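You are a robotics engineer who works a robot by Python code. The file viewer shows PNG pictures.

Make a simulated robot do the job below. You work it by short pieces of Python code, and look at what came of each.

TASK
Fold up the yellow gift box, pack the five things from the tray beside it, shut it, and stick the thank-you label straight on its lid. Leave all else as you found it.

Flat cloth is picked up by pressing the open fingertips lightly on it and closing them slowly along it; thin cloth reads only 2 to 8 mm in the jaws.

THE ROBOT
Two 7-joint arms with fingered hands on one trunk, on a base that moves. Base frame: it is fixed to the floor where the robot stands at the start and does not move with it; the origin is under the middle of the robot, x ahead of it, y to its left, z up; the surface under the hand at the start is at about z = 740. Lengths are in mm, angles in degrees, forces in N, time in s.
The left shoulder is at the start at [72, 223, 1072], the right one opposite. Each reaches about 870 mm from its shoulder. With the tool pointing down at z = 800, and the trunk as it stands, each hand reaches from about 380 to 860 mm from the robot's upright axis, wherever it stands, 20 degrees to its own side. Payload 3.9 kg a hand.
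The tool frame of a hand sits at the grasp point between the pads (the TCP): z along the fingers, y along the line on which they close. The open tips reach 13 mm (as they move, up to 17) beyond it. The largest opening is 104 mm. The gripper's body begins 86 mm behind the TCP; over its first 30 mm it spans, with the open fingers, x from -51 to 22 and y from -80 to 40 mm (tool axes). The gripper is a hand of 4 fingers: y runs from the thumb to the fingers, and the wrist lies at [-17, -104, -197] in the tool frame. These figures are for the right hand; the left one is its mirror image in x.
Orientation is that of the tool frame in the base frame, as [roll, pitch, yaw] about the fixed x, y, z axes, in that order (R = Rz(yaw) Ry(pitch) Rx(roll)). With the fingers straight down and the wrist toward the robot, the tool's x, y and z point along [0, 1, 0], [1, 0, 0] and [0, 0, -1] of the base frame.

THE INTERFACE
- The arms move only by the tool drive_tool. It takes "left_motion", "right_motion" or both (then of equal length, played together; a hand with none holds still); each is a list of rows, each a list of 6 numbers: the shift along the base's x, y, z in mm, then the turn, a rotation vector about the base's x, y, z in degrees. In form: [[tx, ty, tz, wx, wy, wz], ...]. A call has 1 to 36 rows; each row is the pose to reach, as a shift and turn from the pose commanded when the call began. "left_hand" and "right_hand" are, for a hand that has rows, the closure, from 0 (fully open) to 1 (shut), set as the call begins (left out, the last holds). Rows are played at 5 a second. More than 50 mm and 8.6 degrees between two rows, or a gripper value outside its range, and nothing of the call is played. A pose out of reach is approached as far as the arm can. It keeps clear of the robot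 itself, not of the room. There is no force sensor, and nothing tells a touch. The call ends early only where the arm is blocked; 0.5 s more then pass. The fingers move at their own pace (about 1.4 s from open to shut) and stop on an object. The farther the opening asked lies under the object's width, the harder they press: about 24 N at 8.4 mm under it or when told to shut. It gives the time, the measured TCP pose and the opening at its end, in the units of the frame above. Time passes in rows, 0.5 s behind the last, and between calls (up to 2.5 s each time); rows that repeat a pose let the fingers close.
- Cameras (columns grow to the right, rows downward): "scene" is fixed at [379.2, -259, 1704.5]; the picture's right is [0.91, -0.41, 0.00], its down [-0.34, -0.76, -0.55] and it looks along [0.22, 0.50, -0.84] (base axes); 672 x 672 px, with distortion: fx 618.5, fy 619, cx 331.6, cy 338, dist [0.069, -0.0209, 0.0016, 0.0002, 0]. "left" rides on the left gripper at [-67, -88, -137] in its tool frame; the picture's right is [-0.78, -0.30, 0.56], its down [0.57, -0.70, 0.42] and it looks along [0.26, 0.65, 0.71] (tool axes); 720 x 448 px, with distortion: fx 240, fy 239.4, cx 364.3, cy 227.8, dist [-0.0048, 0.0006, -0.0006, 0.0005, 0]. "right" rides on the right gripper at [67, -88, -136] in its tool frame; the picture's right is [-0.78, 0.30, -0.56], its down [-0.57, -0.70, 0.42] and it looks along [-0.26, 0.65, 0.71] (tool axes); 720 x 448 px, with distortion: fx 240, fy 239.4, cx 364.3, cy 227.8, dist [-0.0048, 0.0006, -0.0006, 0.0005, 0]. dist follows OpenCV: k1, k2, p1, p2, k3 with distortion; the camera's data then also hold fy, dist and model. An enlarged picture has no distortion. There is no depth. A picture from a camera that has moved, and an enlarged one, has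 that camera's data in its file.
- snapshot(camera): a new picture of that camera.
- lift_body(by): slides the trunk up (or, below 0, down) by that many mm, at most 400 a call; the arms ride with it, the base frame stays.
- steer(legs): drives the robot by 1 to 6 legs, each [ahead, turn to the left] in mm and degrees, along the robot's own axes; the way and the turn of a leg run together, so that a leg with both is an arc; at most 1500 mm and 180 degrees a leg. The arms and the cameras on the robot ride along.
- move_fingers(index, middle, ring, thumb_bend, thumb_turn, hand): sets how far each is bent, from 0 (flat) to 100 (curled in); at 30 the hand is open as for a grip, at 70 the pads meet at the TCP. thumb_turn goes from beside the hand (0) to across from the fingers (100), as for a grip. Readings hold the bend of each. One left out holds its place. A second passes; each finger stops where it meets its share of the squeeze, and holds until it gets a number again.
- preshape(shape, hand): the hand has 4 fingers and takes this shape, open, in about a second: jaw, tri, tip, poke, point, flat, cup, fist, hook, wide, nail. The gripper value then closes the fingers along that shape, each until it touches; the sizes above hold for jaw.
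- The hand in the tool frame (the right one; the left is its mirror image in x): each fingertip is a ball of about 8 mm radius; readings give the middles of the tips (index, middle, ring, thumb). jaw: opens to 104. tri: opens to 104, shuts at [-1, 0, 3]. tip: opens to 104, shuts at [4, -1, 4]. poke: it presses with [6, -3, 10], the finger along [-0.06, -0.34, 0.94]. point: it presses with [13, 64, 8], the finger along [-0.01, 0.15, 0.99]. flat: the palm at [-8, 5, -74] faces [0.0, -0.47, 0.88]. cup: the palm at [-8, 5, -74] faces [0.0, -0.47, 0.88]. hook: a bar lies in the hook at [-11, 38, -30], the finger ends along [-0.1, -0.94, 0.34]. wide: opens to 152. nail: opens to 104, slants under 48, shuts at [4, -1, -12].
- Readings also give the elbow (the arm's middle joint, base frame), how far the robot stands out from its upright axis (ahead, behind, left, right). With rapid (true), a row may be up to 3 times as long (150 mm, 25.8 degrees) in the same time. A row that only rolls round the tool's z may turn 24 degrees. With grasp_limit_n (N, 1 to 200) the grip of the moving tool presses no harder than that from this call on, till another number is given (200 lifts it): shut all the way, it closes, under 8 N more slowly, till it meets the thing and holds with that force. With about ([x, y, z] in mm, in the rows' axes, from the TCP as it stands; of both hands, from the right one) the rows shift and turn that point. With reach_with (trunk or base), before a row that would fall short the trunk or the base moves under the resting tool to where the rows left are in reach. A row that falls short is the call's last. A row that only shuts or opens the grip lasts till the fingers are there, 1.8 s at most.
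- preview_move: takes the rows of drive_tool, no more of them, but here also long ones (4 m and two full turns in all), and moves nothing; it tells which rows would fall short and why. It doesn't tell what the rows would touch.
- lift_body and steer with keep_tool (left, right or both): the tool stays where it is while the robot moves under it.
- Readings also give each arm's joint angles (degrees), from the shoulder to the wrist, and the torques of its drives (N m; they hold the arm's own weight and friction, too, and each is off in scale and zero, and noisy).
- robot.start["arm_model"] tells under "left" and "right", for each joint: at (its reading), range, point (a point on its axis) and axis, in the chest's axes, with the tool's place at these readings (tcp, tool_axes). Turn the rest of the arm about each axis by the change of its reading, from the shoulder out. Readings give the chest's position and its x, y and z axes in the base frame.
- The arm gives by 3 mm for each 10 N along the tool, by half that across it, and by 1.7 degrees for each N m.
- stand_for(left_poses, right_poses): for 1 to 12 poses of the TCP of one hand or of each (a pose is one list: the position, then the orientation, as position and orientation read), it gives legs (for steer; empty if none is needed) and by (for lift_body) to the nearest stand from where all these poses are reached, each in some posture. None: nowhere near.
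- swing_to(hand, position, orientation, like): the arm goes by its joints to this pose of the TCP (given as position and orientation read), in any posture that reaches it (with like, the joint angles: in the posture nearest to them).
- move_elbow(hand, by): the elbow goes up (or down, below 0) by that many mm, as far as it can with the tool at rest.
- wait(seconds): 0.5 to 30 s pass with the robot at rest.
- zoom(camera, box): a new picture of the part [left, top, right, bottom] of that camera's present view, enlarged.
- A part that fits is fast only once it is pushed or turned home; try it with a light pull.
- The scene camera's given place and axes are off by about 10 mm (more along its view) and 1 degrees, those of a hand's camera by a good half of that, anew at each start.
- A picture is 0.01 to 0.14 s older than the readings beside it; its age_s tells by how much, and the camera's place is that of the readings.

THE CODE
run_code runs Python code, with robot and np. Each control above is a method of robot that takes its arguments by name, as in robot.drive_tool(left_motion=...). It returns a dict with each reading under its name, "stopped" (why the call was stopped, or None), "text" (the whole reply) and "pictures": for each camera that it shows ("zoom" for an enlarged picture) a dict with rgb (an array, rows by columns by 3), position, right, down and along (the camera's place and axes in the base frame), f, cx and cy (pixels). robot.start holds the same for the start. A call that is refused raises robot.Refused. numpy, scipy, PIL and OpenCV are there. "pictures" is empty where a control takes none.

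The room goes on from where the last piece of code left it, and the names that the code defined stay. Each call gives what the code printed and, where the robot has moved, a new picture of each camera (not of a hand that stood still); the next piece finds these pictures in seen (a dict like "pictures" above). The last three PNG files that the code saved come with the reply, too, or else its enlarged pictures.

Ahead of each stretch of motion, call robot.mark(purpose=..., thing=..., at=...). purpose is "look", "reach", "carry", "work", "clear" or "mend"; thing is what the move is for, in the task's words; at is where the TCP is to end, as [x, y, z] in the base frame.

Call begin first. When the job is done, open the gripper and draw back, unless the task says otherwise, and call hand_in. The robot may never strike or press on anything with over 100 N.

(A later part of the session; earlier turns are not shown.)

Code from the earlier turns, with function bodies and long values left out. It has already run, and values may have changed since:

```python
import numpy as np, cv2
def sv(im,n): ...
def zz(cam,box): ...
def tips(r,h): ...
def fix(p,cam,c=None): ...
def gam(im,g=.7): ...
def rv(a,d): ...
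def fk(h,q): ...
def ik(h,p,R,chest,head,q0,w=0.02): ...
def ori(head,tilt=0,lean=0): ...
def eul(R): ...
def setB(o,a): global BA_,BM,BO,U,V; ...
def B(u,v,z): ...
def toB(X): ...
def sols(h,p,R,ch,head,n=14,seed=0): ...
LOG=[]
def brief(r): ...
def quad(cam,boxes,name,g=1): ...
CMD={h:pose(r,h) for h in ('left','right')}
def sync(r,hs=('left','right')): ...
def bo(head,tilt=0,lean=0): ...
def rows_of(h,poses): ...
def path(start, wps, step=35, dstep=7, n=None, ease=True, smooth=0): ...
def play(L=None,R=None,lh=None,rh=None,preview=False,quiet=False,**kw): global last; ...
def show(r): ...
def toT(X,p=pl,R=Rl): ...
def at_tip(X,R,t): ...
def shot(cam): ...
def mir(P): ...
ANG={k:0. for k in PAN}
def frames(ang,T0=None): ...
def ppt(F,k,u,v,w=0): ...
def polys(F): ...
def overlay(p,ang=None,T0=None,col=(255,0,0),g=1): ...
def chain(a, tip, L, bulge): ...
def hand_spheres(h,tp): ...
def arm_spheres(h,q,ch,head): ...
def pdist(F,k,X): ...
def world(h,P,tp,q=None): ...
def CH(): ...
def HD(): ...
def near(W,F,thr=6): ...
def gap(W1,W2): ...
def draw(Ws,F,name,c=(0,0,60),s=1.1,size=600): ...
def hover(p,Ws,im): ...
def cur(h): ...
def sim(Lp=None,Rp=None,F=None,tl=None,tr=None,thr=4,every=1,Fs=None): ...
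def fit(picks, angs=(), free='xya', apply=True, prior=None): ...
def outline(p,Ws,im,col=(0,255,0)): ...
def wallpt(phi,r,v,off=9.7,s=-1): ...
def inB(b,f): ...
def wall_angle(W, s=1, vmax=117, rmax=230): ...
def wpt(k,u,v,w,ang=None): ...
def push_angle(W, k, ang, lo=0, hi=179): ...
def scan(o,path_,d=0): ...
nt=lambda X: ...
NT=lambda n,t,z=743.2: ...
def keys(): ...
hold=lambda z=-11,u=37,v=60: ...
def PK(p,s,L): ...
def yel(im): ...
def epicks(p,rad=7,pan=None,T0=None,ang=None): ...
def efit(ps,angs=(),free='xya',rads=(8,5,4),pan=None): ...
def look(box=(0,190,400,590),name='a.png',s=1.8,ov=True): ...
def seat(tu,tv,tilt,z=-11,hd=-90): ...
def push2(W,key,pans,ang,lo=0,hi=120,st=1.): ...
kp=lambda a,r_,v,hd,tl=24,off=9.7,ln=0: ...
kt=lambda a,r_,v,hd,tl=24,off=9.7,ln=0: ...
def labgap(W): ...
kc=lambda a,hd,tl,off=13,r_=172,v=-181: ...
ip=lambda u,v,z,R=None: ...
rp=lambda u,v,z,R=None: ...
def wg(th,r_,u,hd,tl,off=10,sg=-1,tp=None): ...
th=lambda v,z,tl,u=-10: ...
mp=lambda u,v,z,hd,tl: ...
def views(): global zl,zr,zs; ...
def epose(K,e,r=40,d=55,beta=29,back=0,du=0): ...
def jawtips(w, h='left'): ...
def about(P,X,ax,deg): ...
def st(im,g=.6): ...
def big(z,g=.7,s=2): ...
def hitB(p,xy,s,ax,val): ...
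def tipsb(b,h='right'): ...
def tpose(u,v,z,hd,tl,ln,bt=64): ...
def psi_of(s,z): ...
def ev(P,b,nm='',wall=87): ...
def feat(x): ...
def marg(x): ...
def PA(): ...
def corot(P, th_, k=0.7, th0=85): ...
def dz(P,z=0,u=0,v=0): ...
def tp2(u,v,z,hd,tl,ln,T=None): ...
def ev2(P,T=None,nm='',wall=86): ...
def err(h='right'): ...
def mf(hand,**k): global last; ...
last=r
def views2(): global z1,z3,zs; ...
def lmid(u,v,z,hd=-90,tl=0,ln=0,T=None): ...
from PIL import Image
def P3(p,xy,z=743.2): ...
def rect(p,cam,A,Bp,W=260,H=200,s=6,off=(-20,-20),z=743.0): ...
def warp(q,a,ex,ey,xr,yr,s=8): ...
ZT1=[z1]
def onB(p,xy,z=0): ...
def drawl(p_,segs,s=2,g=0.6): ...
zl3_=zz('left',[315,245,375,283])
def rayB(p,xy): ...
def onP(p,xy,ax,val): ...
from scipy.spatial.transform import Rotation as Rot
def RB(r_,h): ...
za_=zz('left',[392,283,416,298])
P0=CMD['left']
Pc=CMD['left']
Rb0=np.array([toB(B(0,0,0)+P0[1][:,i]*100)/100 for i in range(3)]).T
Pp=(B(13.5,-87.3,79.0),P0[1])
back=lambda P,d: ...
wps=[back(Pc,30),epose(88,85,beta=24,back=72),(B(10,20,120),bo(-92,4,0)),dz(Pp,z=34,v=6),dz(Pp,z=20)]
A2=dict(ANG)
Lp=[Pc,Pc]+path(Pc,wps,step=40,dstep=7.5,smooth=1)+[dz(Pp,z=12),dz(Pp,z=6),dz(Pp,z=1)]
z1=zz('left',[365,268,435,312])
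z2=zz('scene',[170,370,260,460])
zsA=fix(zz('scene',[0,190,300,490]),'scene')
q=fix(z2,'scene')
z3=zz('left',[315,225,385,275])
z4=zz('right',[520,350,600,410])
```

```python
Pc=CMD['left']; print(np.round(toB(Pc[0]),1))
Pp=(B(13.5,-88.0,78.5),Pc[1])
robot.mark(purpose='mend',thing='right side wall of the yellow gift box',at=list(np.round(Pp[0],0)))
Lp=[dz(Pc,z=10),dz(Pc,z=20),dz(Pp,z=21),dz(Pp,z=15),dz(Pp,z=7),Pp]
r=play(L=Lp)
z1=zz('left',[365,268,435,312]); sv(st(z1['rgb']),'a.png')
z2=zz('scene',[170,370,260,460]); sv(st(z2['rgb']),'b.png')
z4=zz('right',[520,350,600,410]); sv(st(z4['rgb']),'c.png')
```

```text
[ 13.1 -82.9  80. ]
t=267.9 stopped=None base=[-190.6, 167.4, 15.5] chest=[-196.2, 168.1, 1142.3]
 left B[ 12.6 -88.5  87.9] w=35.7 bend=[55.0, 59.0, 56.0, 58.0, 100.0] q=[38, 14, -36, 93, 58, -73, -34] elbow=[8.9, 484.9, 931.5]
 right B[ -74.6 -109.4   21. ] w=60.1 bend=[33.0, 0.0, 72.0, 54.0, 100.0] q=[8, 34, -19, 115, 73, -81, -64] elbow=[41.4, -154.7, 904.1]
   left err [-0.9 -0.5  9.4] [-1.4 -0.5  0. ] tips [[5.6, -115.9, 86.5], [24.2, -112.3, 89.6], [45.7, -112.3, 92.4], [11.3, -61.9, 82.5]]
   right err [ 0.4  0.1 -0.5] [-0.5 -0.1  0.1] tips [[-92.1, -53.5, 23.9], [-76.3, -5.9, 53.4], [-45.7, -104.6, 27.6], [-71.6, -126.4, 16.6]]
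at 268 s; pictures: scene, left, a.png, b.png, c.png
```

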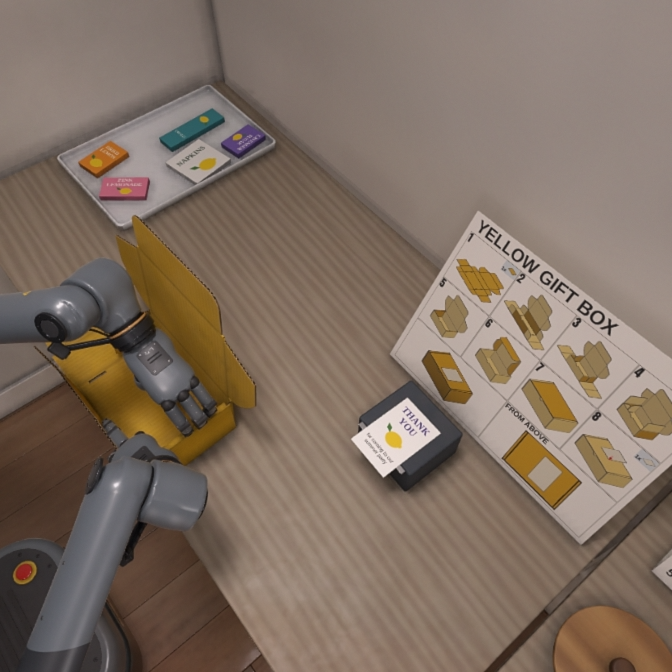

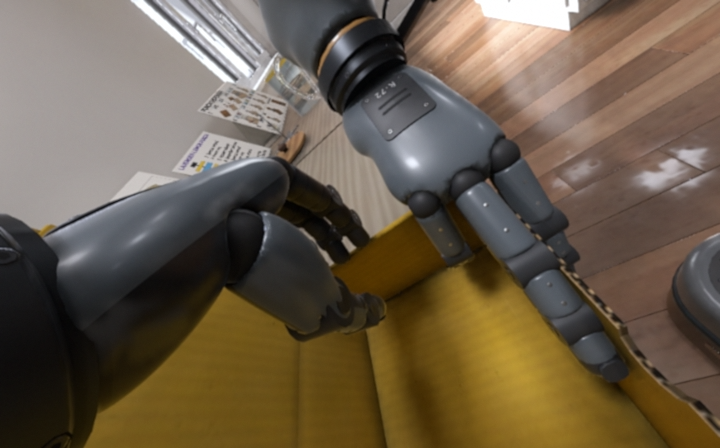

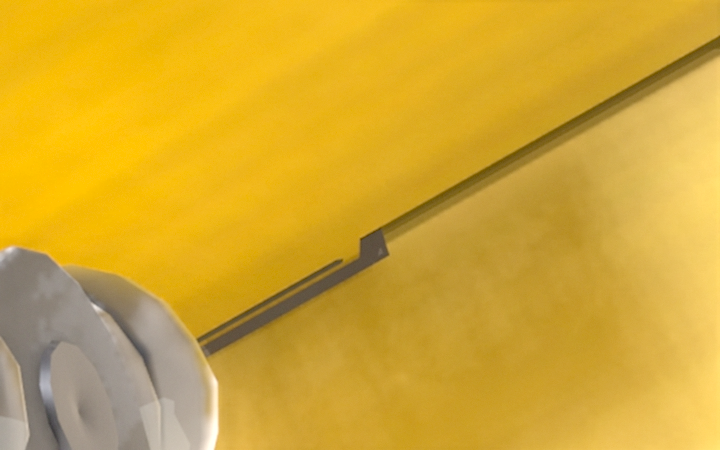

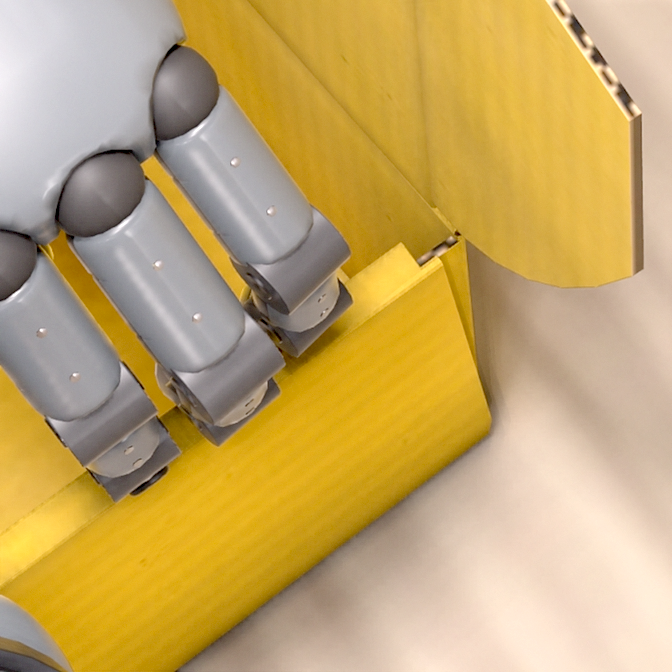

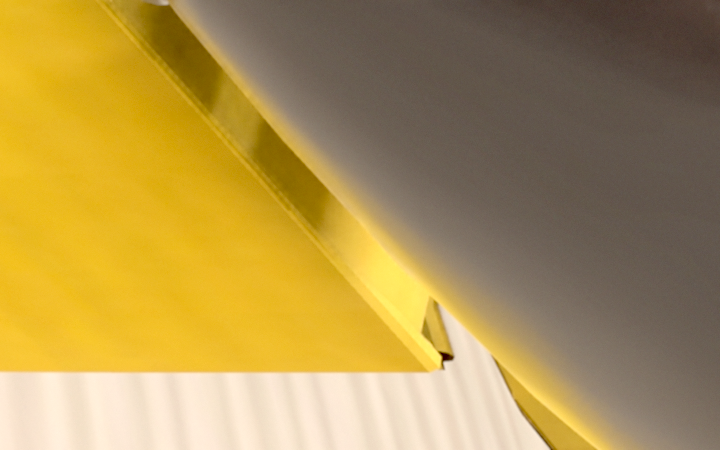

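```python
z3=zz('left',[315,225,385,275]); sv(st(z3['rgb']),'a.png')
z5=zz('scene',[170,398,215,443]); sv(st(z5['rgb']),'b.png')
q=fix(z1,'left')
for nm,xy in [('slot corner',(389,254)),('slot end at flap',(382,229)),('root',(360,239)),('tip',(360,258))]:
    print(nm,np.round(onB(q,xy),2).tolist())
print(last['left_fingertips'], last['left_joint torques'])
```

```text
slot corner [24.92, -111.36, 0.0]
slot end at flap [24.8, -114.18, 0.0]
root [27.44, -114.43, 0.0]
tip [28.08, -112.57, 0.0]
[[-8.6, 26.6, 4.5], [10.3, 24.4, 1.9], [31.9, 25.8, 0.2], [-0.1, -27.1, 1.9]] [5.89, 3.12, 0.86, 0.21, -0.93, -1.61, -0.18]
at 268 s; pictures: a.png, b.png
```

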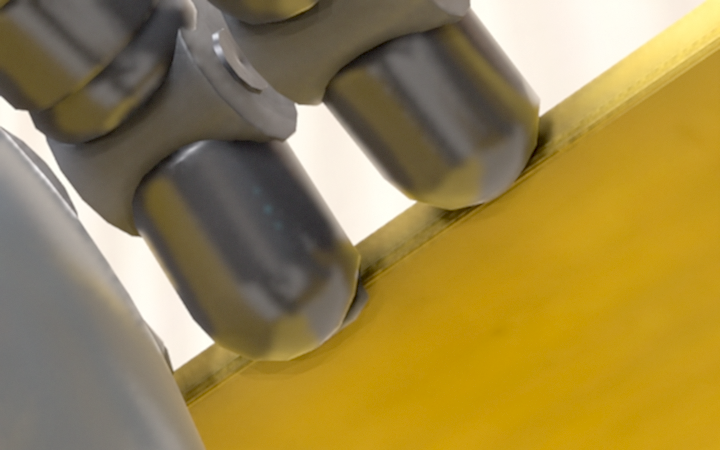

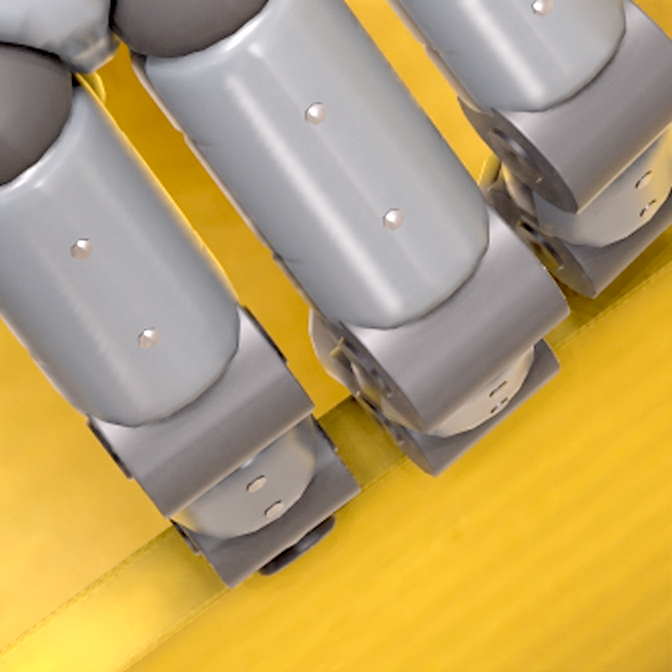

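```python
robot.mark(purpose='work',thing='right inner flap of the yellow gift box',at=list(np.round(last['right_position'],0)))
r=mf('right',ring=66)
z1=zz('left',[365,268,435,312]); sv(st(z1['rgb']),'a.png')
z2=zz('left',[400,215,500,285]); sv(st(z2['rgb']),'b.png')
```

```text
t=269.2 stopped=None base=[-190.6, 167.4, 15.5] chest=[-195.0, 168.6, 1142.3]
 left B[ 12.6 -88.7  88.3] w=33.5 bend=[55.0, 58.0, 56.0, 58.0, 100.0] q=[38, 14, -36, 94, 58, -73, -33] elbow=[4.3, 485.0, 933.2]
 right B[ -74.  -110.9   21.4] w=60.3 bend=[33.0, 1.0, 60.0, 61.0, 100.0] q=[8, 34, -19, 115, 72, -81, -64] elbow=[41.1, -154.3, 905.6]
   left err [-0.9 -0.7  9.8] [-1.4 -0.7  0.1] tips [[5.6, -116.1, 86.9], [24.4, -112.1, 88.8], [45.7, -112.4, 92.9], [11.2, -62.1, 82.9]]
   right err [ 1.  -1.5 -0.1] [-0.5 -0.3 -0.2] tips [[-91.2, -54.9, 24.2], [-74.9, -8.3, 55.0], [-44.9, -89.1, 25.6], [-72.4, -126.2, 18.2]]
at 269 s; pictures: scene, a.png, b.png
```

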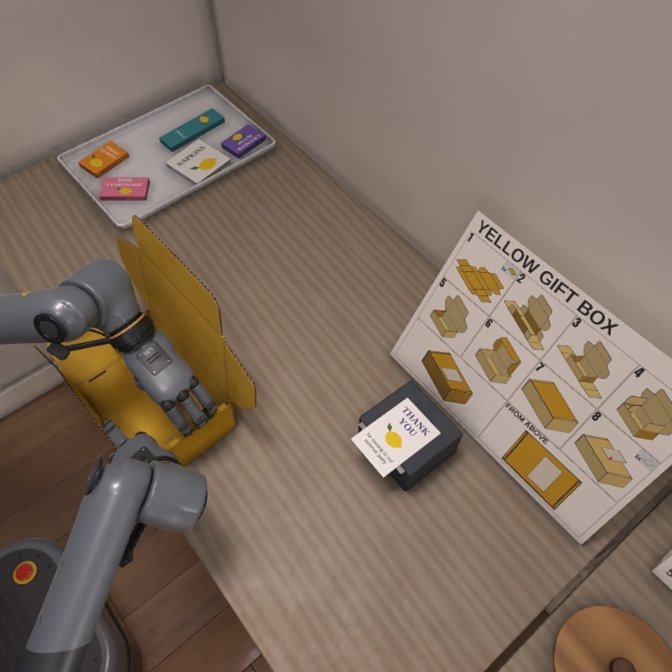

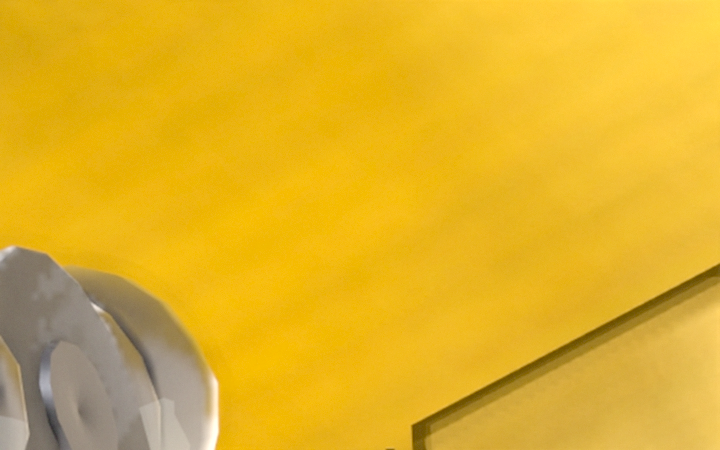

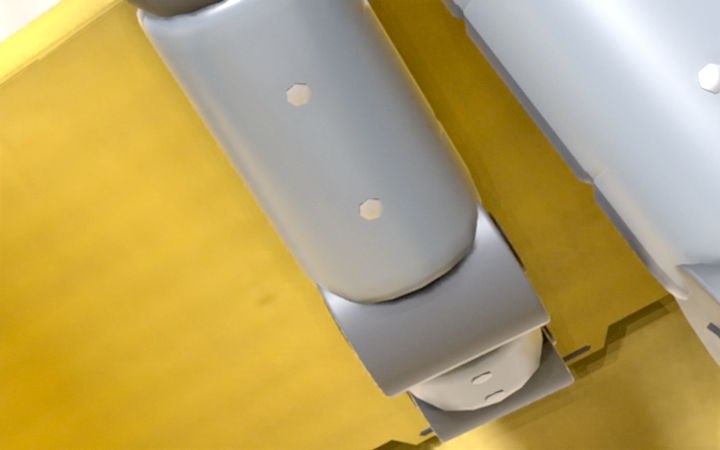

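```python
def rayW(p,xy):
    d=np.array(p['along'])+np.array(p['right'])*(xy[0]-p['cx'])/p['f']+np.array(p['down'])*(xy[1]-p['cy'])/p['f']
    return np.array(p['position']),d/np.linalg.norm(d)
def apex(pe,xys,pslot,xyslot):
    q=fix(pe,'left'); s=onB(fix(pslot,'left'),xyslot)
    out=[]
    for xy in xys:
        X=onP(q,xy,1,s[1]-2.0)   # inner face of flap top is about 2 mm beyond the slot's inner edge
        out.append(np.round(X,1).tolist())
    return np.round(s,1).tolist(),out
print('first',apex(zl3_,[(200,320),(560,65)],za_,(351,281)))
zq_=ZT1[-2]
print('first (slot from same time)',apex(zl3_,[(200,320),(560,65)],zq_,(398,232)))
print('second',[np.round(onP(fix(z3,'left'),xy,1,-113.4),1).tolist() for xy in [(190,405),(700,52)]])
for e in LOG[-12:]:
    print(e['time_s'],e['left_position'],e['left_orientation'],e['left_bend'],e['left_fingertips'][:2],e['chest position'])
```

```text
first ([24.6, -104.7, 0.0], [[46.0, -106.7, 82.5], [10.8, -106.7, 83.3]])
first (slot from same time) ([24.9, -103.9, 0.0], [[45.4, -105.9, 83.2], [10.4, -105.9, 84.0]])
second [[44.5, -113.4, 82.5], [-15.7, -113.4, 82.5]]
249.3 [351.4, 228.1, 834.2] [172.3, -2.2, 20.5] [55.0, 56.0, 56.0, 56.0, 100.0] [[-8.4, 26.8, 4.4], [10.7, 26.5, 4.6]] [-195.2, 169.0, 1142.7]
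250.6 [351.5, 228.0, 834.4] [172.3, -2.1, 20.5] [56.0, 57.0, 56.0, 56.0, 100.0] [[-8.8, 26.1, 3.7], [10.5, 25.2, 3.5]] [-195.0, 169.0, 1142.7]
251.9 [351.3, 228.3, 834.3] [172.3, -2.2, 20.5] [56.0, 56.0, 56.0, 56.0, 100.0] [[-8.8, 26.1, 3.7], [11.3, 25.7, 3.6]] [-195.3, 169.3, 1142.7]
252.8 [351.5, 228.0, 834.4] [172.3, -2.2, 20.5] [55.0, 56.0, 56.0, 56.0, 100.0] [[-9.0, 27.0, 4.0], [11.3, 25.7, 3.6]] [-195.1, 169.0, 1142.7]
254.1 [351.0, 227.4, 834.0] [172.3, -2.2, 20.6] [56.0, 56.0, 56.0, 56.0, 100.0] [[-8.6, 26.3, 3.4], [11.3, 25.7, 3.6]] [-194.9, 168.7, 1142.7]
257.0 [296.6, 436.3, 788.2] [179.6, -31.4, 12.7] [56.0, 56.0, 56.0, 56.0, 100.0] [[-8.6, 26.3, 3.4], [11.3, 25.7, 3.6]] [-193.9, 168.2, 1142.1]
258.9 [303.2, 428.9, 784.4] [-179.9, -38.4, 12.3] [71.0, 70.0, 71.0, 69.0, 100.0] [[-6.7, 6.3, 4.3], [10.4, 5.5, 3.5]] [-193.9, 168.1, 1142.0]
260.1 [298.9, 428.3, 779.6] [-179.2, -43.9, 11.6] [71.0, 71.0, 71.0, 70.0, 100.0] [[-6.8, 6.3, 2.8], [10.4, 5.5, 3.5]] [-194.3, 167.9, 1142.5]
261.1 [298.9, 428.2, 779.6] [-179.1, -43.9, 11.5] [71.0, 71.0, 71.0, 70.0, 100.0] [[-6.8, 6.3, 2.8], [10.4, 5.5, 3.5]] [-194.4, 168.1, 1142.5]
266.2 [352.0, 228.6, 830.6] [173.0, -2.3, 20.4] [59.0, 57.0, 56.0, 58.0, 100.0] [[-8.8, 22.6, 4.4], [10.5, 24.3, 2.5]] [-195.9, 168.6, 1142.2]
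267.9 [355.7, 221.6, 831.1] [172.6, -2.4, 20.3] [55.0, 59.0, 56.0, 58.0, 100.0] [[-8.6, 26.6, 4.5], [10.3, 24.4, 1.9]] [-196.2, 168.1, 1142.3]
269.2 [355.7, 221.4, 831.5] [172.6, -2.6, 20.4] [55.0, 58.0, 56.0, 58.0, 100.0] [[-8.6, 26.6, 4.5], [10.5, 23.9, 3.1]] [-195.0, 168.6, 1142.3]
at 269 s; pictures: none, as the robot has not moved
```

```python
Pr=(np.array(last['right_position']),Rot.from_euler('xyz',last['right_orientation'],degrees=True).as_matrix())
W_=world('right',Pr,np.array(last['right_fingertips']))
print(type(W_), len(W_))
for it in (W_.items() if isinstance(W_,dict) else W_):
    try:
        nm=it[0]; rest=it[1:] if not isinstance(W_,dict) else it[1]
        print(nm,[np.round((np.array(x)-Pr[0])@Pr[1],0).tolist() if np.ndim(x) and np.size(x)==3 else x for x in rest])
    except Exception as ex: print(it)
print(np.round(RB(last,'right'),3))
zl_=zz('left',[330,60,610,330]); sv(np.array(Image.fromarray(st(zl_['rgb'])).resize((1440,900),Image.BICUBIC)),'a.png')
z4=zz('right',[520,350,600,410]); sv(st(z4['rgb']),'b.png')
```

```text
32.0, -70.0], [13.0, 35.0, -65.0], [13.0, 37.0, -61.0], [13.0, 40.0, -56.0], [13.0, 42.0, -52.0], [13.0, 45.0, -47.0], [13.0, 47.0, -43.0], [13.0, 50.0, -38.0], [13.0, 50.0, -38.0], [13.0, 52.0, -32.0], [12.0, 53.0, -26.0], [12.0, 55.0, -20.0], [12.0, 56.0, -14.0], [12.0, 56.0, -14.0], [12.0, 57.0, -8.0], [12.0, 57.0, -3.0], [12.0, 57.0, 2.0], [-11.0, 29.0, -81.0], [-11.0, 33.0, -78.0], [-11.0, 37.0, -75.0], [-11.0, 41.0, -72.0], [-11.0, 45.0, -69.0], [-11.0, 49.0, -65.0], [-11.0, 53.0, -62.0], [-11.0, 56.0, -59.0], [-11.0, 60.0, -56.0], [-11.0, 64.0, -53.0], [-11.0, 68.0, -50.0], [-11.0, 68.0, -50.0], [-11.0, 73.0, -46.0], [-11.0, 77.0, -43.0], [-11.0, 81.0, -40.0], [-11.0, 86.0, -36.0], [-11.0, 90.0, -33.0], [-11.0, 90.0, -33.0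], [-11.0, 95.0, -29.0], [-11.0, 100.0, -25.0], [-11.0, 105.0, -21.0], [-36.0, 25.0, -82.0], [-36.0, 27.0, -77.0], [-35.0, 28.0, -72.0], [-35.0, 30.0, -67.0], [-35.0, 31.0, -62.0], [-34.0, 33.0, -57.0], [-34.0, 35.0, -52.0], [-34.0, 36.0, -46.0], [-33.0, 38.0, -41.0], [-33.0, 39.0, -36.0], [-33.0, 39.0, -36.0], [-33.0, 38.0, -31.0], [-32.0, 36.0, -26.0], [-32.0, 34.0, -21.0], [-32.0, 33.0, -16.0], [-31.0, 31.0, -11.0], [-31.0, 31.0, -11.0], [-31.0, 27.0, -6.0], [-31.0, 23.0, -2.0], [-31.0, 19.0, 2.0], [-2.0, -30.0, -90.0], [-2.0, -31.0, -85.0], [-2.0, -32.0, -79.0], [-2.0, -32.0, -74.0], [-2.0, -33.0, -68.0], [-1.0, -34.0, -63.0], [-1.0, -35.0, -57.0], [-1.0, -36.0, -52.0], [-1.0, -37.0, -47.0], [-1.0, -37.0, -47.0], [-1.0, -35.0, -41.0], [-1.0, -34.0, -36.0], [-1.0, -32.0, -31.0], [-1.0, -31.0, -26.0], [-1.0, -29.0, -21.0], [-0.0, -28.0, -16.0], [-0.0, -28.0, -16.0], [-0.0, -25.0, -12.0], [-0.0, -22.0, -7.0], [-0.0, -19.0, -3.0], [-0.0, -16.0, 2.0], [8.0, 14.0, -88.0], [7.0, 10.0, -90.0], [7.0, 5.0, -93.0], [6.0, 1.0, -95.0], [5.0, -3.0, -98.0], [5.0, -8.0, -100.0], [4.0, -12.0, -103.0], [3.0, -16.0, -105.0], [3.0, -20.0, -108.0], [2.0, -25.0, -110.0], [1.0, -29.0, -113.0], [1.0, -33.0, -115.0], [0.0, -38.0, -118.0], [-1.0, -42.0, -120.0], [-14.0, 14.0, -88.0], [-14.0, 9.0, -91.0], [-14.0, 5.0, -93.0], [-14.0, 0.0, -96.0], [-15.0, -5.0, -99.0], [-15.0, -9.0, -101.0], [-15.0, -14.0, -104.0], [-15.0, -19.0, -107.0], [-15.0, -23.0, -109.0], [-16.0, -28.0, -112.0], [-16.0, -33.0, -115.0], [-16.0, -37.0, -117.0], [-16.0, -42.0, -120.0], [-36.0, 14.0, -88.0], [-36.0, 9.0, -91.0], [-35.0, 5.0, -93.0], [-35.0, -0.0, -96.0], [-34.0, -5.0, -99.0], [-34.0, -9.0, -101.0], [-34.0, -14.0, -104.0], [-33.0, -19.0, -107.0], [-33.0, -23.0, -109.0], [-33.0, -28.0, -112.0], [-32.0, -33.0,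 -115.0], [-32.0, -37.0, -117.0], [-31.0, -42.0, -120.0], [-17.0, -62.0, -141.0], [-17.0, -65.0, -145.0], [-17.0, -68.0, -149.0], [-17.0, -71.0, -153.0], [-17.0, -74.0, -157.0], [-17.0, -77.0, -161.0], [-17.0, -80.0, -165.0], [-17.0, -83.0, -169.0], [-17.0, -86.0, -173.0], [-17.0, -89.0, -177.0], [-17.0, -92.0, -181.0], [-17.0, -95.0, -185.0], [-17.0, -98.0, -189.0], [-17.0, -101.0, -193.0], [-17.0, -104.0, -197.0], [-17.0, -107.0, -201.0], [-17.0, -110.0, -205.0], [-17.0, -113.0, -209.0], [-17.0, -116.0, -213.0], [-17.0, -119.0, -217.0], [-17.0, -122.0, -221.0], [-17.0, -125.0, -225.0], [-17.0, -128.0, -229.0], [70.0, -92.0, -146.0], [70.0, -95.0, -152.0], [15.0, -70.0, -150.0], [19.0, -72.0, -150.0], [24.0, -74.0, -150.0], [28.0, -77.0, -150.0], [33.0, -79.0, -150.0], [37.0, -81.0, -150.0], [42.0, -83.0, -150.0], [46.0, -85.0, -150.0], [51.0, -88.0, -150.0], [55.0, -90.0, -150.0], [60.0, -92.0, -150.0]]
9.0 [np.float64(9.0), np.float64(9.0), np.float64(9.0), np.float64(9.0), np.float64(9.0), np.float64(9.0), np.float64(9.0), np.float64(9.0), np.float64(9.0), np.float64(9.0), np.float64(9.0), np.float64(9.0), np.float64(9.0), np.float64(9.0), np.float64(9.0), np.float64(8.566666666666666), np.float64(8.133333333333333), np.float64(7.7), np.float64(9.0), np.float64(9.0), np.float64(9.0), np.float64(9.0), np.float64(9.0), np.float64(9.0), np.float64(9.0), np.float64(9.0), np.float64(9.0), np.float64(9.0), np.float64(9.0), np.float64(9.0), np.float64(9.0), np.float64(9.0), np.float64(9.0), np.float64(9.0), np.float64(9.0), np.float64(9.0), np.float64(8.566666666666666), np.float64(8.133333333333333), np.float64(7.7), np.float64(9.0), np.float64(9.0), np.float64(9.0), np.float64(9.0), np.float64(9.0), np.float64(9.0), np.float64(9.0), np.float64(9.0), np.float64(9.0), np.float64(9.0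), np.float64(9.0), np.float64(9.0), np.float64(9.0), np.float64(9.0), np.float64(9.0), np.float64(9.0), np.float64(9.0), np.float64(8.566666666666666), np.float64(8.133333333333333), np.float64(7.7), np.float64(15.0), np.float64(14.625), np.float64(14.25), np.float64(13.875), np.float64(13.5), np.float64(13.125), np.float64(12.75), np.float64(12.375), np.float64(12.0), np.float64(11.0), np.float64(11.0), np.float64(11.0), np.float64(11.0), np.float64(11.0), np.float64(11.0), np.float64(11.0), np.float64(10.0), np.float64(9.45), np.float64(8.9), np.float64(8.35), np.float64(7.8), np.float64(15.0), np.float64(15.307692307692308), np.float64(15.615384615384615), np.float64(15.923076923076923), np.float64(16.23076923076923), np.float64(16.53846153846154), np.float64(16.846153846153847), np.float64(17.153846153846153), np.float64(17.46153846153846), np.float64(17.76923076923077), np.float64(18.076923076923077), np.float64(18.384615384615387), np.float64(18.692307692307693), np.float64(19.0), np.float64(15.0), np.float64(15.333333333333334), np.float64(15.666666666666666), np.float64(16.0), np.float64(16.333333333333332), np.float64(16.666666666666668), np.float64(17.0), np.float64(17.333333333333332), np.float64(17.666666666666668), np.float64(18.0), np.float64(18.333333333333332), np.float64(18.666666666666668), np.float64(19.0), np.float64(15.0), np.float64(15.333333333333334), np.float64(15.666666666666666), np.float64(16.0), np.float64(16.333333333333332), np.float64(16.666666666666668), np.float64(17.0), np.float64(17.333333333333332), np.float64(17.666666666666668), np.float64(18.0), np.float64(18.333333333333332), np.float64(18.666666666666668), np.float64(19.0), np.float64(37.0), np.float64(37.0), np.float64(37.0), np.float64(37.0), np.float64(37.0), np.float64(37.0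), np.float64(37.0), np.float64(37.0), np.float64(37.0), np.float64(37.0), np.float64(37.0), np.float64(37.0), np.float64(37.0), np.float64(37.0), np.float64(37.0), np.float64(37.0), np.float64(37.0), np.float64(37.0), np.float64(37.0), np.float64(37.0), np.float64(37.0), np.float64(37.0), np.float64(37.0), np.float64(19.0), np.float64(19.0), np.float64(7.0), np.float64(7.0), np.float64(7.0), np.float64(7.0), np.float64(7.0), np.float64(7.0), np.float64(7.0), np.float64(7.0), np.float64(7.0), np.float64(7.0), np.float64(7.0)]
idxP ['idxP', 'idxP', 'idxP', 'idxP', 'idxP', 'idxP', 'idxP', 'idxP', 'idxP', 'idxM', 'idxM', 'idxM', 'idxM', 'idxM', 'idxT', 'idxT', 'idxT', 'idxT', 'midP', 'midP', 'midP', 'midP', 'midP', 'midP', 'midP', 'midP', 'midP', 'midP', 'midP', 'midM', 'midM', 'midM', 'midM', 'midM', 'midM', 'midT', 'midT', 'midT', 'midT', 'ringP', 'ringP', 'ringP', 'ringP', 'ringP', 'ringP', 'ringP', 'ringP', 'ringP', 'ringP', 'ringM', 'ringM', 'ringM', 'ringM', 'ringM', 'ringM', 'ringT', 'ringT', 'ringT', 'ringT', 'thB', 'thB', 'thB', 'thB', 'thB', 'thB', 'thB', 'thB', 'thB', 'thM', 'thM', 'thM', 'thM', 'thM', 'thM', 'thM', 'thT', 'thT', 'thT', 'thT', 'thT', 'palm', 'palm', 'palm', 'palm', 'palm', 'palm', 'palm', 'palm', 'palm', 'palm', 'palm', 'palm', 'palm', 'palm', 'palm', 'palm', 'palm', 'palm', 'palm', 'palm', 'palm', 'palm', 'palm', 'palm', 'palm', 'palm', 'palm', 'palm', 'palm', 'palm', 'palm', 'palm', 'palm', 'palm', 'palm', 'palm', 'palm', 'palm', 'palm', 'palm', 'wrist', 'wrist', 'wrist', 'wrist', 'wrist', 'wrist', 'wrist', 'wrist', 'wrist', 'wrist', 'wrist', 'wrist', 'wrist', 'wrist', 'wrist', 'wrist', 'wrist', 'wrist', 'wrist', 'wrist', 'wrist', 'wrist', 'wrist', 'cam', 'cam', 'cam', 'cam', 'cam', 'cam', 'cam', 'cam', 'cam', 'cam', 'cam', 'cam', 'cam']
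[[-1.  -0.1  0.1]
 [-0.1  1.   0.1]
 [-0.1  0.1 -1. ]]
at 269 s; pictures: a.png, b.png
```

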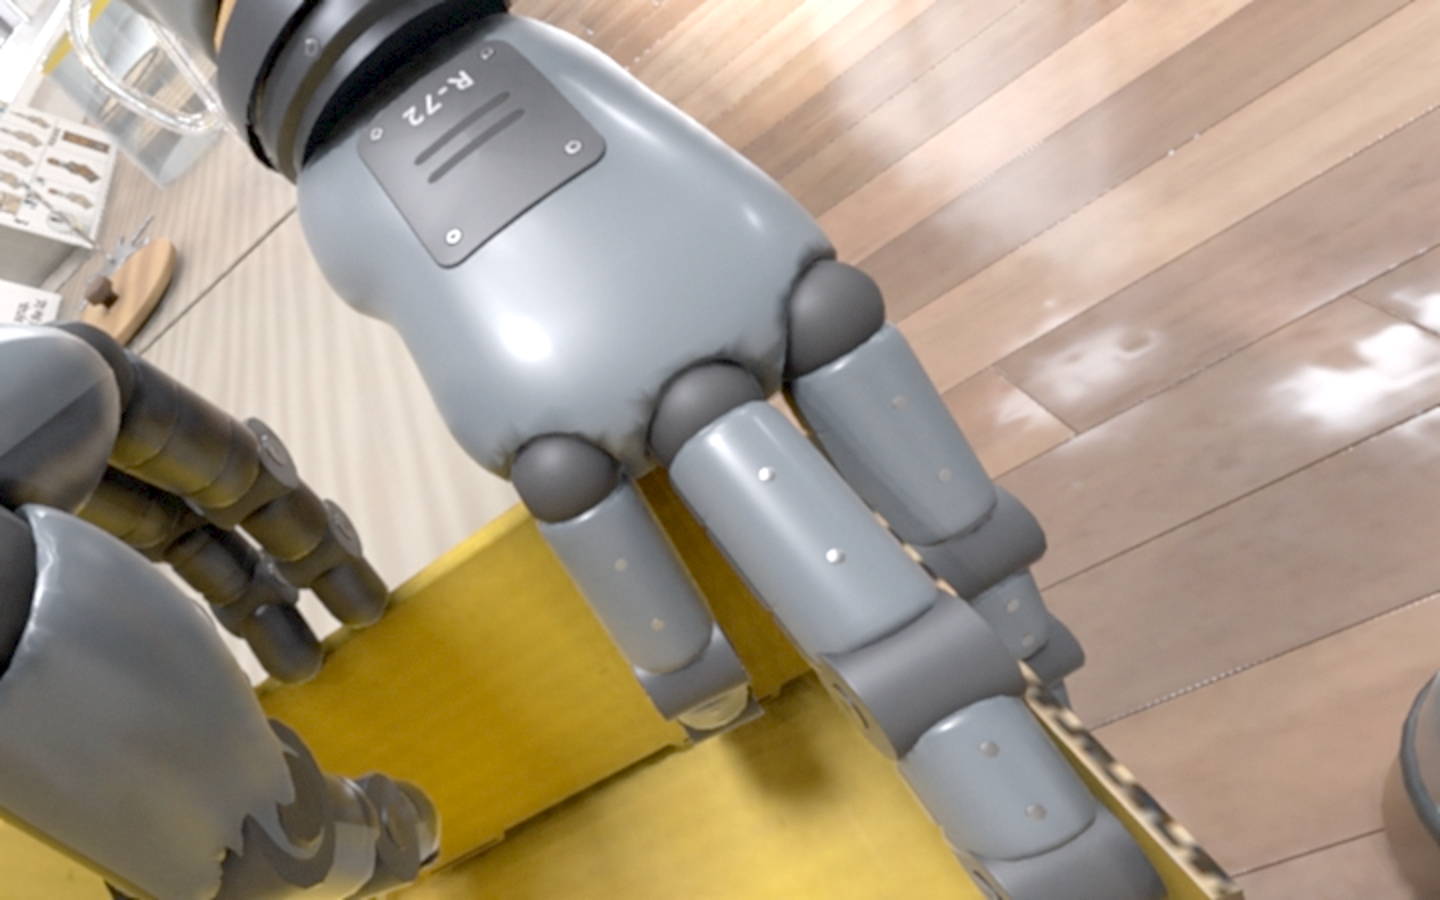

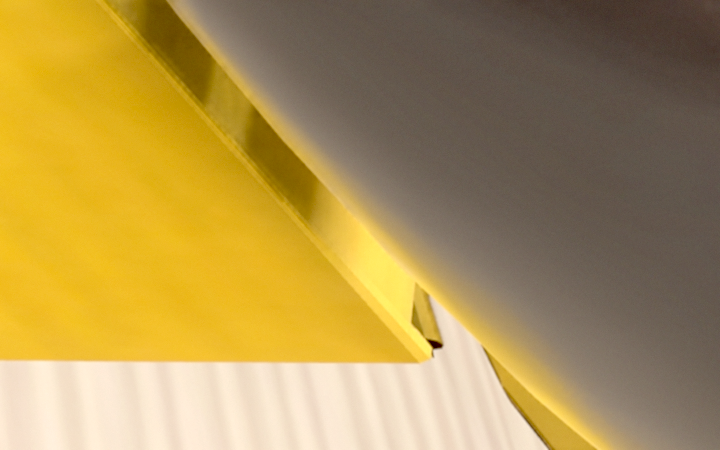

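```python
def slope(p_,a,b):
    q=fix(p_,'right'); A=onP(q,a,0,76.5); Bq=onP(q,b,0,76.5); d=Bq-A
    return np.round(A,1).tolist(), round(float(np.degrees(np.arctan2(d[2],d[1]))),1)
z6=zz('right',[545,372,590,400]); sv(np.array(Image.fromarray(st(z6['rgb'])).resize((1440,900),Image.BICUBIC)),'a.png')
print(slope(z4,(412,320),(416,284)))
z7=zz('scene',[200,385,245,430]); sv(st(z7['rgb']),'b.png')
zsA=fix(zz('scene',[0,190,300,490]),'scene'); ANG['K']=83.5
efit([zsA],angs=('K',),free='',rads=(8,5,4))
```

```text
([76.5, -116.7, 83.9], 21.7)
n,t [382.5 214.6] head 2.8 zrp [0. 0. 0.] {'K': 84.0} med res 0.75 {'base': 11, 'F': 10, 'K': 7, 'tuck': 25, 'eLF': 2, 'eRF': 1, 'eRB': 11, 'dL': 14, 'dR': 12, 'sL': 6, 'pL': 4, 'iL': 1, 'sR': 16, 'pR': 1}
at 269 s; pictures: a.png, b.png
```

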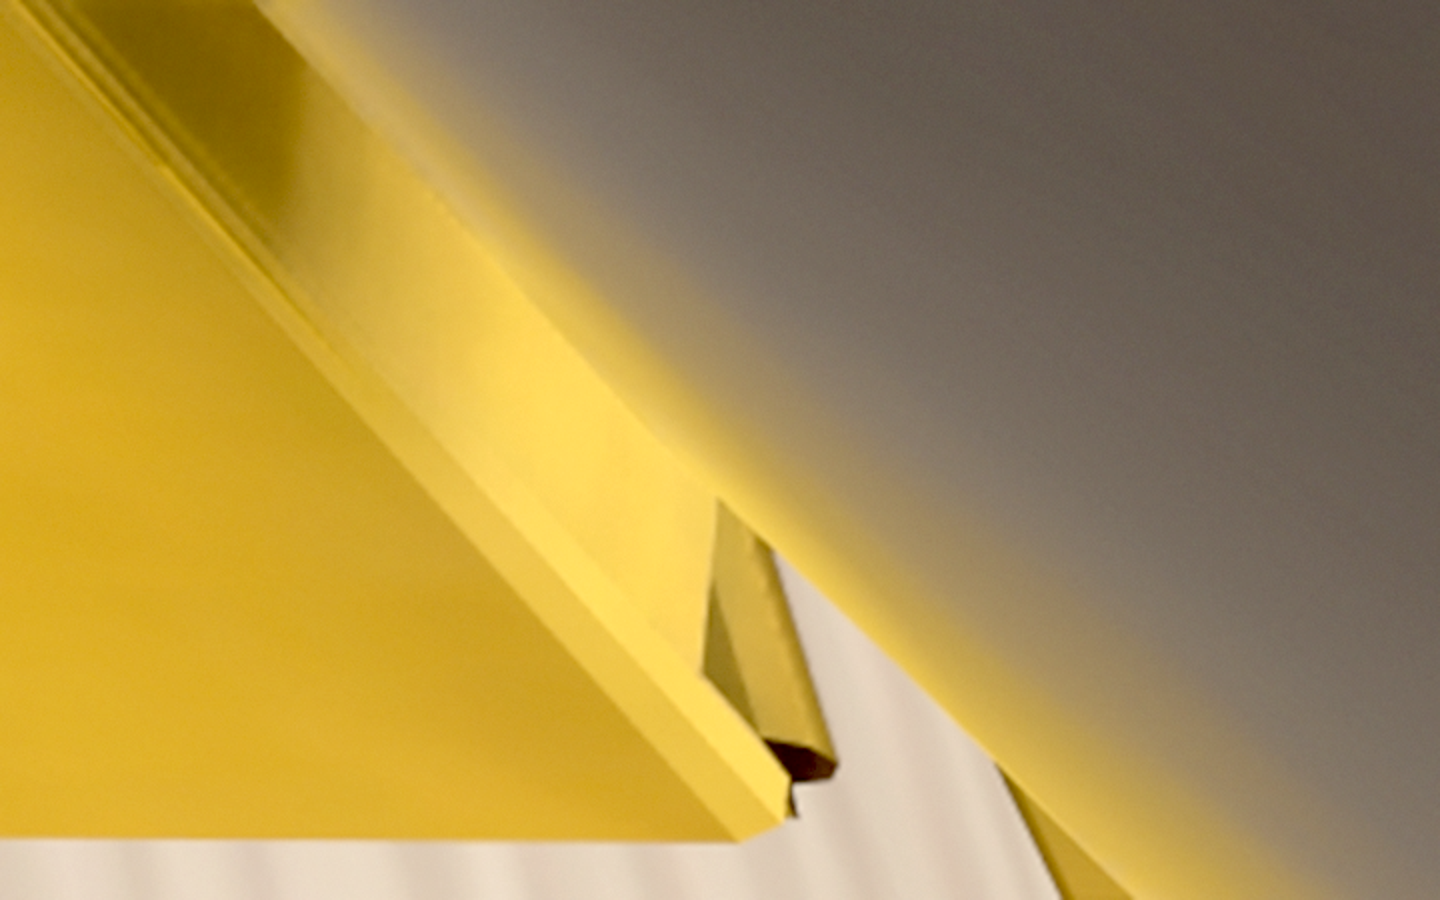

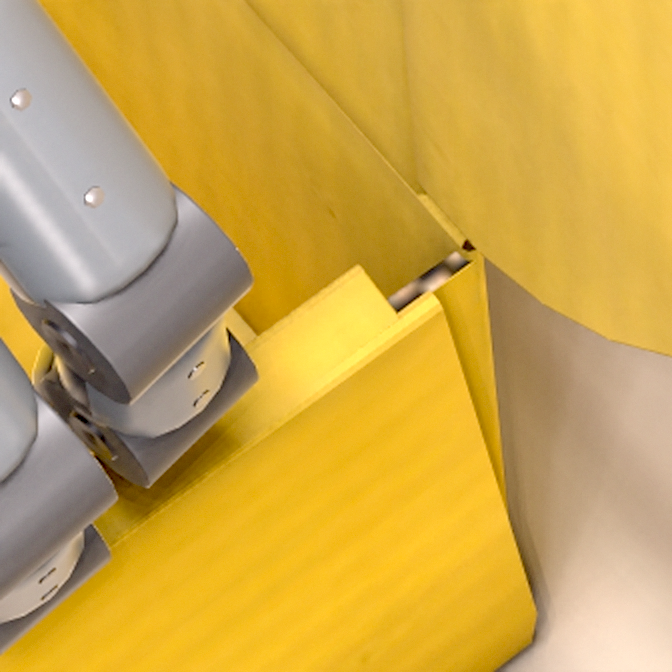

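```python
print('pressed',slope(z6,(351,337.5),(359.5,249)))
zt0=zz('left',[385,305,445,343])
Pc=CMD['left']
robot.mark(purpose='mend',thing='right side wall of the yellow gift box',at=list(np.round(dz(Pc,z=24)[0],0)))
r=play(L=[dz(Pc,z=10),dz(Pc,z=24)])
z6b=zz('right',[545,372,590,400]); sv(np.array(Image.fromarray(st(z6b['rgb'])).resize((1440,900),Image.BICUBIC)),'a.png')
z7b=zz('scene',[200,385,245,430]); sv(st(z7b['rgb']),'b.png')
```

```text
pressed ([76.5, -116.9, 83.8], 21.0)
t=270.1 stopped=None base=[-190.6, 167.4, 15.5] chest=[-194.5, 168.6, 1141.7]
 left B[ 11.  -86.2 102.3] w=35.3 bend=[58.0, 50.0, 56.0, 58.0, 100.0] q=[39, 14, -36, 95, 58, -75, -31] elbow=[10.7, 486.2, 933.5]
 right B[ -73.7 -108.9   21.4] w=59.9 bend=[32.0, 1.0, 60.0, 62.0, 100.0] q=[8, 34, -19, 115, 73, -81, -64] elbow=[41.1, -154.3, 905.6]
   left err [-2.5  1.8 -0.2] [-0.2 -0.   0.1] tips [[3.8, -109.9, 100.3], [24.0, -117.9, 100.5], [44.2, -110.1, 106.0], [9.6, -59.5, 97.5]]
   right err [ 1.3  0.5 -0.1] [-0.4 -0.1 -0. ] tips [[-91.0, -53.0, 24.4], [-74.7, -6.4, 55.1], [-44.7, -87.1, 25.6], [-71.6, -125.0, 18.9]]
at 270 s; pictures: scene, left, a.png, b.png
```

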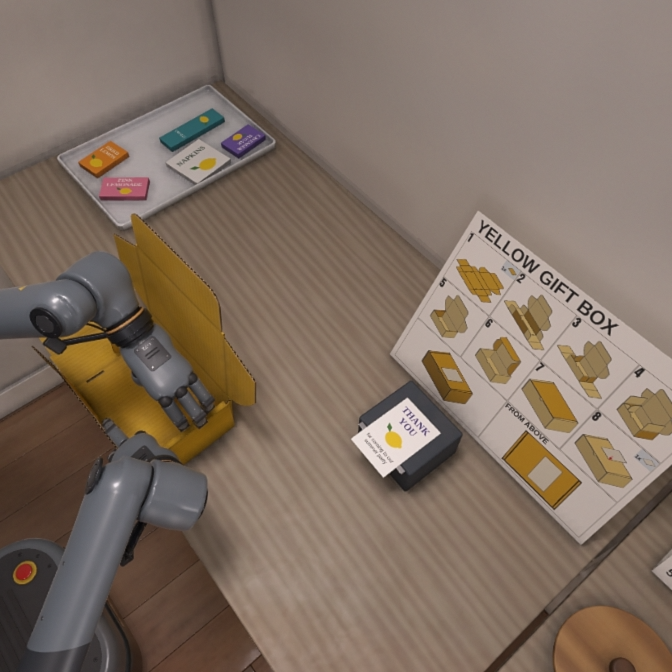

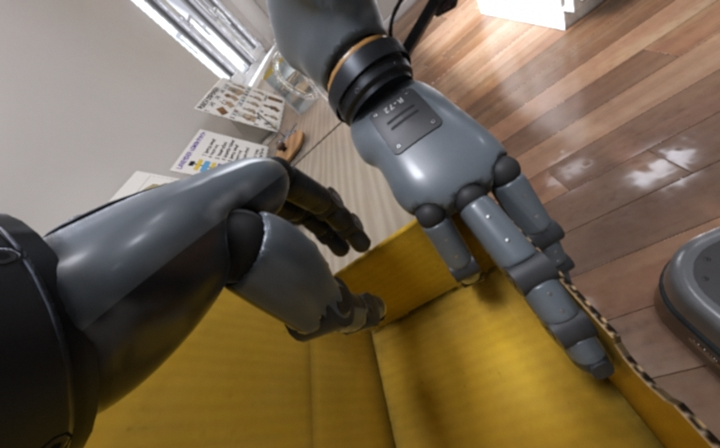

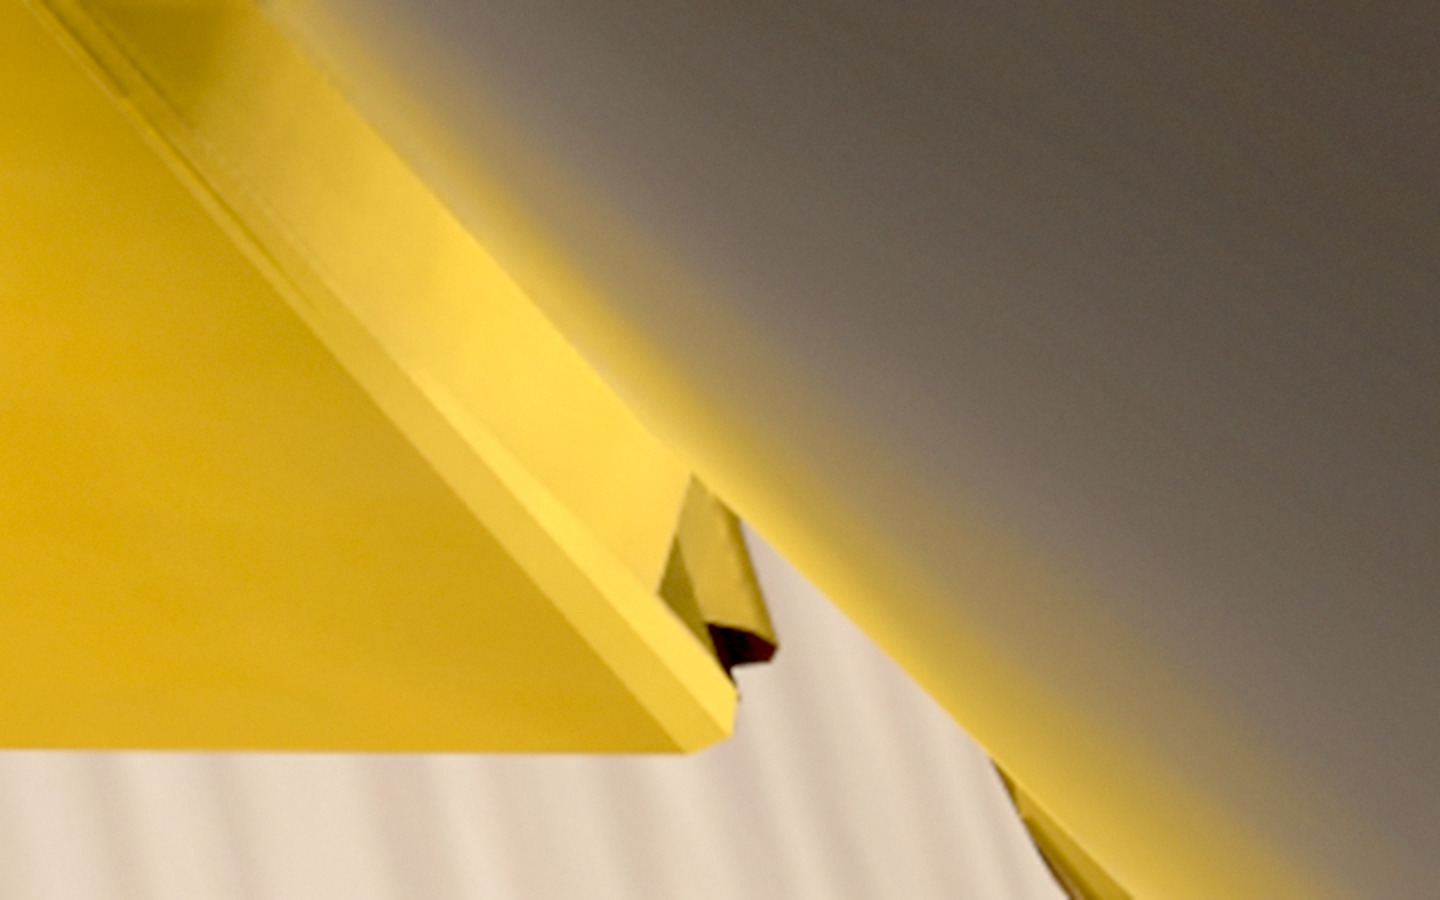

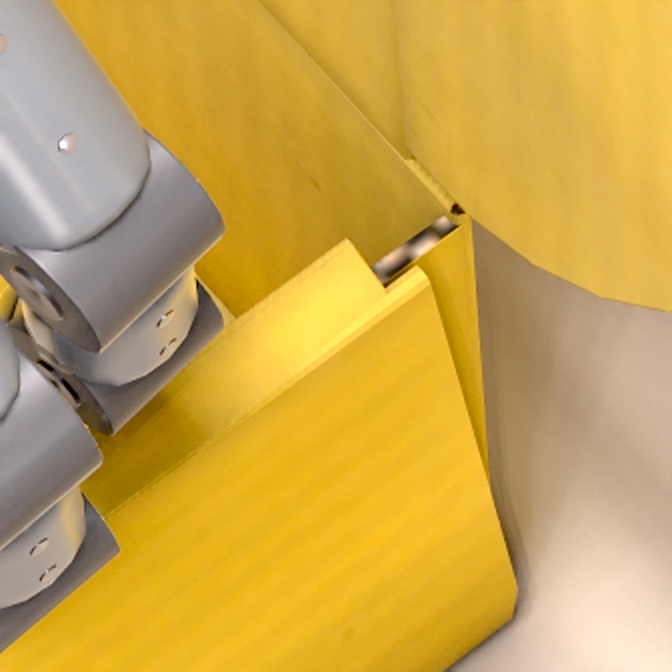

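```python
print('free',slope(z6b,(330,298),(347,237)))
q=fix(z7b,'scene')
for nm,xy,z_ in [('apex',(347,239),84.3),('wall top',(427,277),80.7),('wall bottom',(516,605),0)]:
    print(nm,np.round(onB(q,xy,z_),1))
zl_=zz('left',[330,205,430,290]); sv(st(zl_['rgb']),'a.png')
zsA=fix(zz('scene',[0,190,300,490]),'scene')
efit([zsA],angs=('K',),rads=(8,5,4))
print([np.round(toB(x),1).tolist() for x in tips(last,'left')],[np.round(toB(x),1).tolist() for x in tips(last,'right')])
```

```text
free ([76.5, -114.3, 83.5], 29.0)
apex [  77.1 -110.2   84.3]
wall top [  81.4 -117.5   80.7]
wall bottom [  80.7 -116.2    0. ]
n,t [381.2 217.4] head 3.3 zrp [0. 0. 0.] {'K': 83.3} med res 0.86 {'base': 12, 'F': 11, 'K': 7, 'lid': 2, 'tuck': 25, 'eLF': 3, 'eRF': 1, 'eRB': 10, 'dL': 14, 'dR': 13, 'sL': 7, 'pL': 4, 'iL': 3, 'sR': 12, 'pR': 3, 'iR': 3}
[[4.0, -112.7, 100.3], [24.1, -120.9, 100.5], [44.4, -113.3, 106.0], [10.2, -62.4, 97.5]] [[-90.3, -55.1, 24.4], [-73.7, -8.6, 55.1], [-44.3, -89.5, 25.6], [-71.5, -127.3, 18.9]]
at 270 s; pictures: a.png
```

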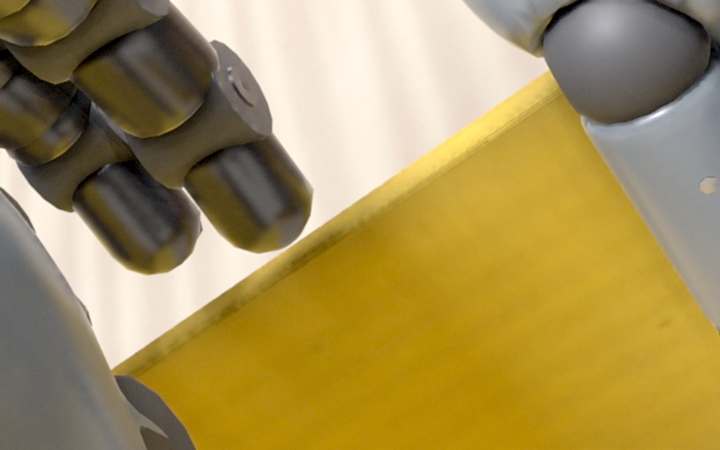

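```python
q=fix(zl_,'left')
print([np.round(onP(q,xy,2,83.3),1).tolist() for xy in [(150,372),(330,250),(562,97)]], np.round(onB(fix(z7b,'scene'),(347,239),84.3),1))
Pc=CMD['left']; eL=np.array(last['left_position'])-Pc[0]
tth=toB(tips(last,'left')[3]); print(np.round(tth,1), np.round(toB(Pc[0]),1))
dv=-112.6-tth[1]
Pa=dz(Pc,z=6,v=dv*0.45); Pb=dz(Pc,z=4,v=dv); Pp=dz(Pc,z=-(tth[2]-92.3)-11,v=dv)
print(np.round(toB(Pp[0]),1))
Lp=[Pa,Pb,dz(Pp,z=12),dz(Pp,z=6),Pp]
A2=dict(ANG); A2.update(pR=60,iR=105)
sim(Lp=Lp,F=frames(A2),tl=np.array(last['left_fingertips']),tr=np.array(last['right_fingertips']),thr=6)
```

```text
[[45.0, -113.0, 83.3], [6.6, -113.3, 83.3], [-36.2, -112.9, 83.3]] [  77.3 -113.7   84.3]
[ 10.2 -62.4  97.5] [ 13.9 -90.9 102.5]
[  13.9 -141.1   86.3]
0 gap (30.6, 'idxM', 'palm')  L {}
1 gap (27.2, 'idxP', 'wrist')  L {'pR/thT': 5.6}
2 gap (27.1, 'idxP', 'wrist')  L {'sR/thT': 4.1, 'pR/thT': -2.6, 'iR/thT': -2.0}
3 gap (27.1, 'idxP', 'wrist')  L {'sR/thT': -0.1, 'pR/thT': -8.0, 'iR/thT': -7.8}
4 gap (27.1, 'idxP', 'wrist')  L {'eRB/thT': 2.7, 'sR/thT': -1.5, 'pR/thM': 5.3, 'pR/thT': -5.2, 'iR/thM': 4.6, 'iR/thT': -7.3}
q {'left': array([ 43. ,   7.5, -39.9,  85.4,  55.5, -70.7, -30.9]), 'right': array([  8.3,  34.1, -19. , 114.9,  73. , -81. , -63.7])}
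at 270 s; pictures: none, as the robot has not moved
```

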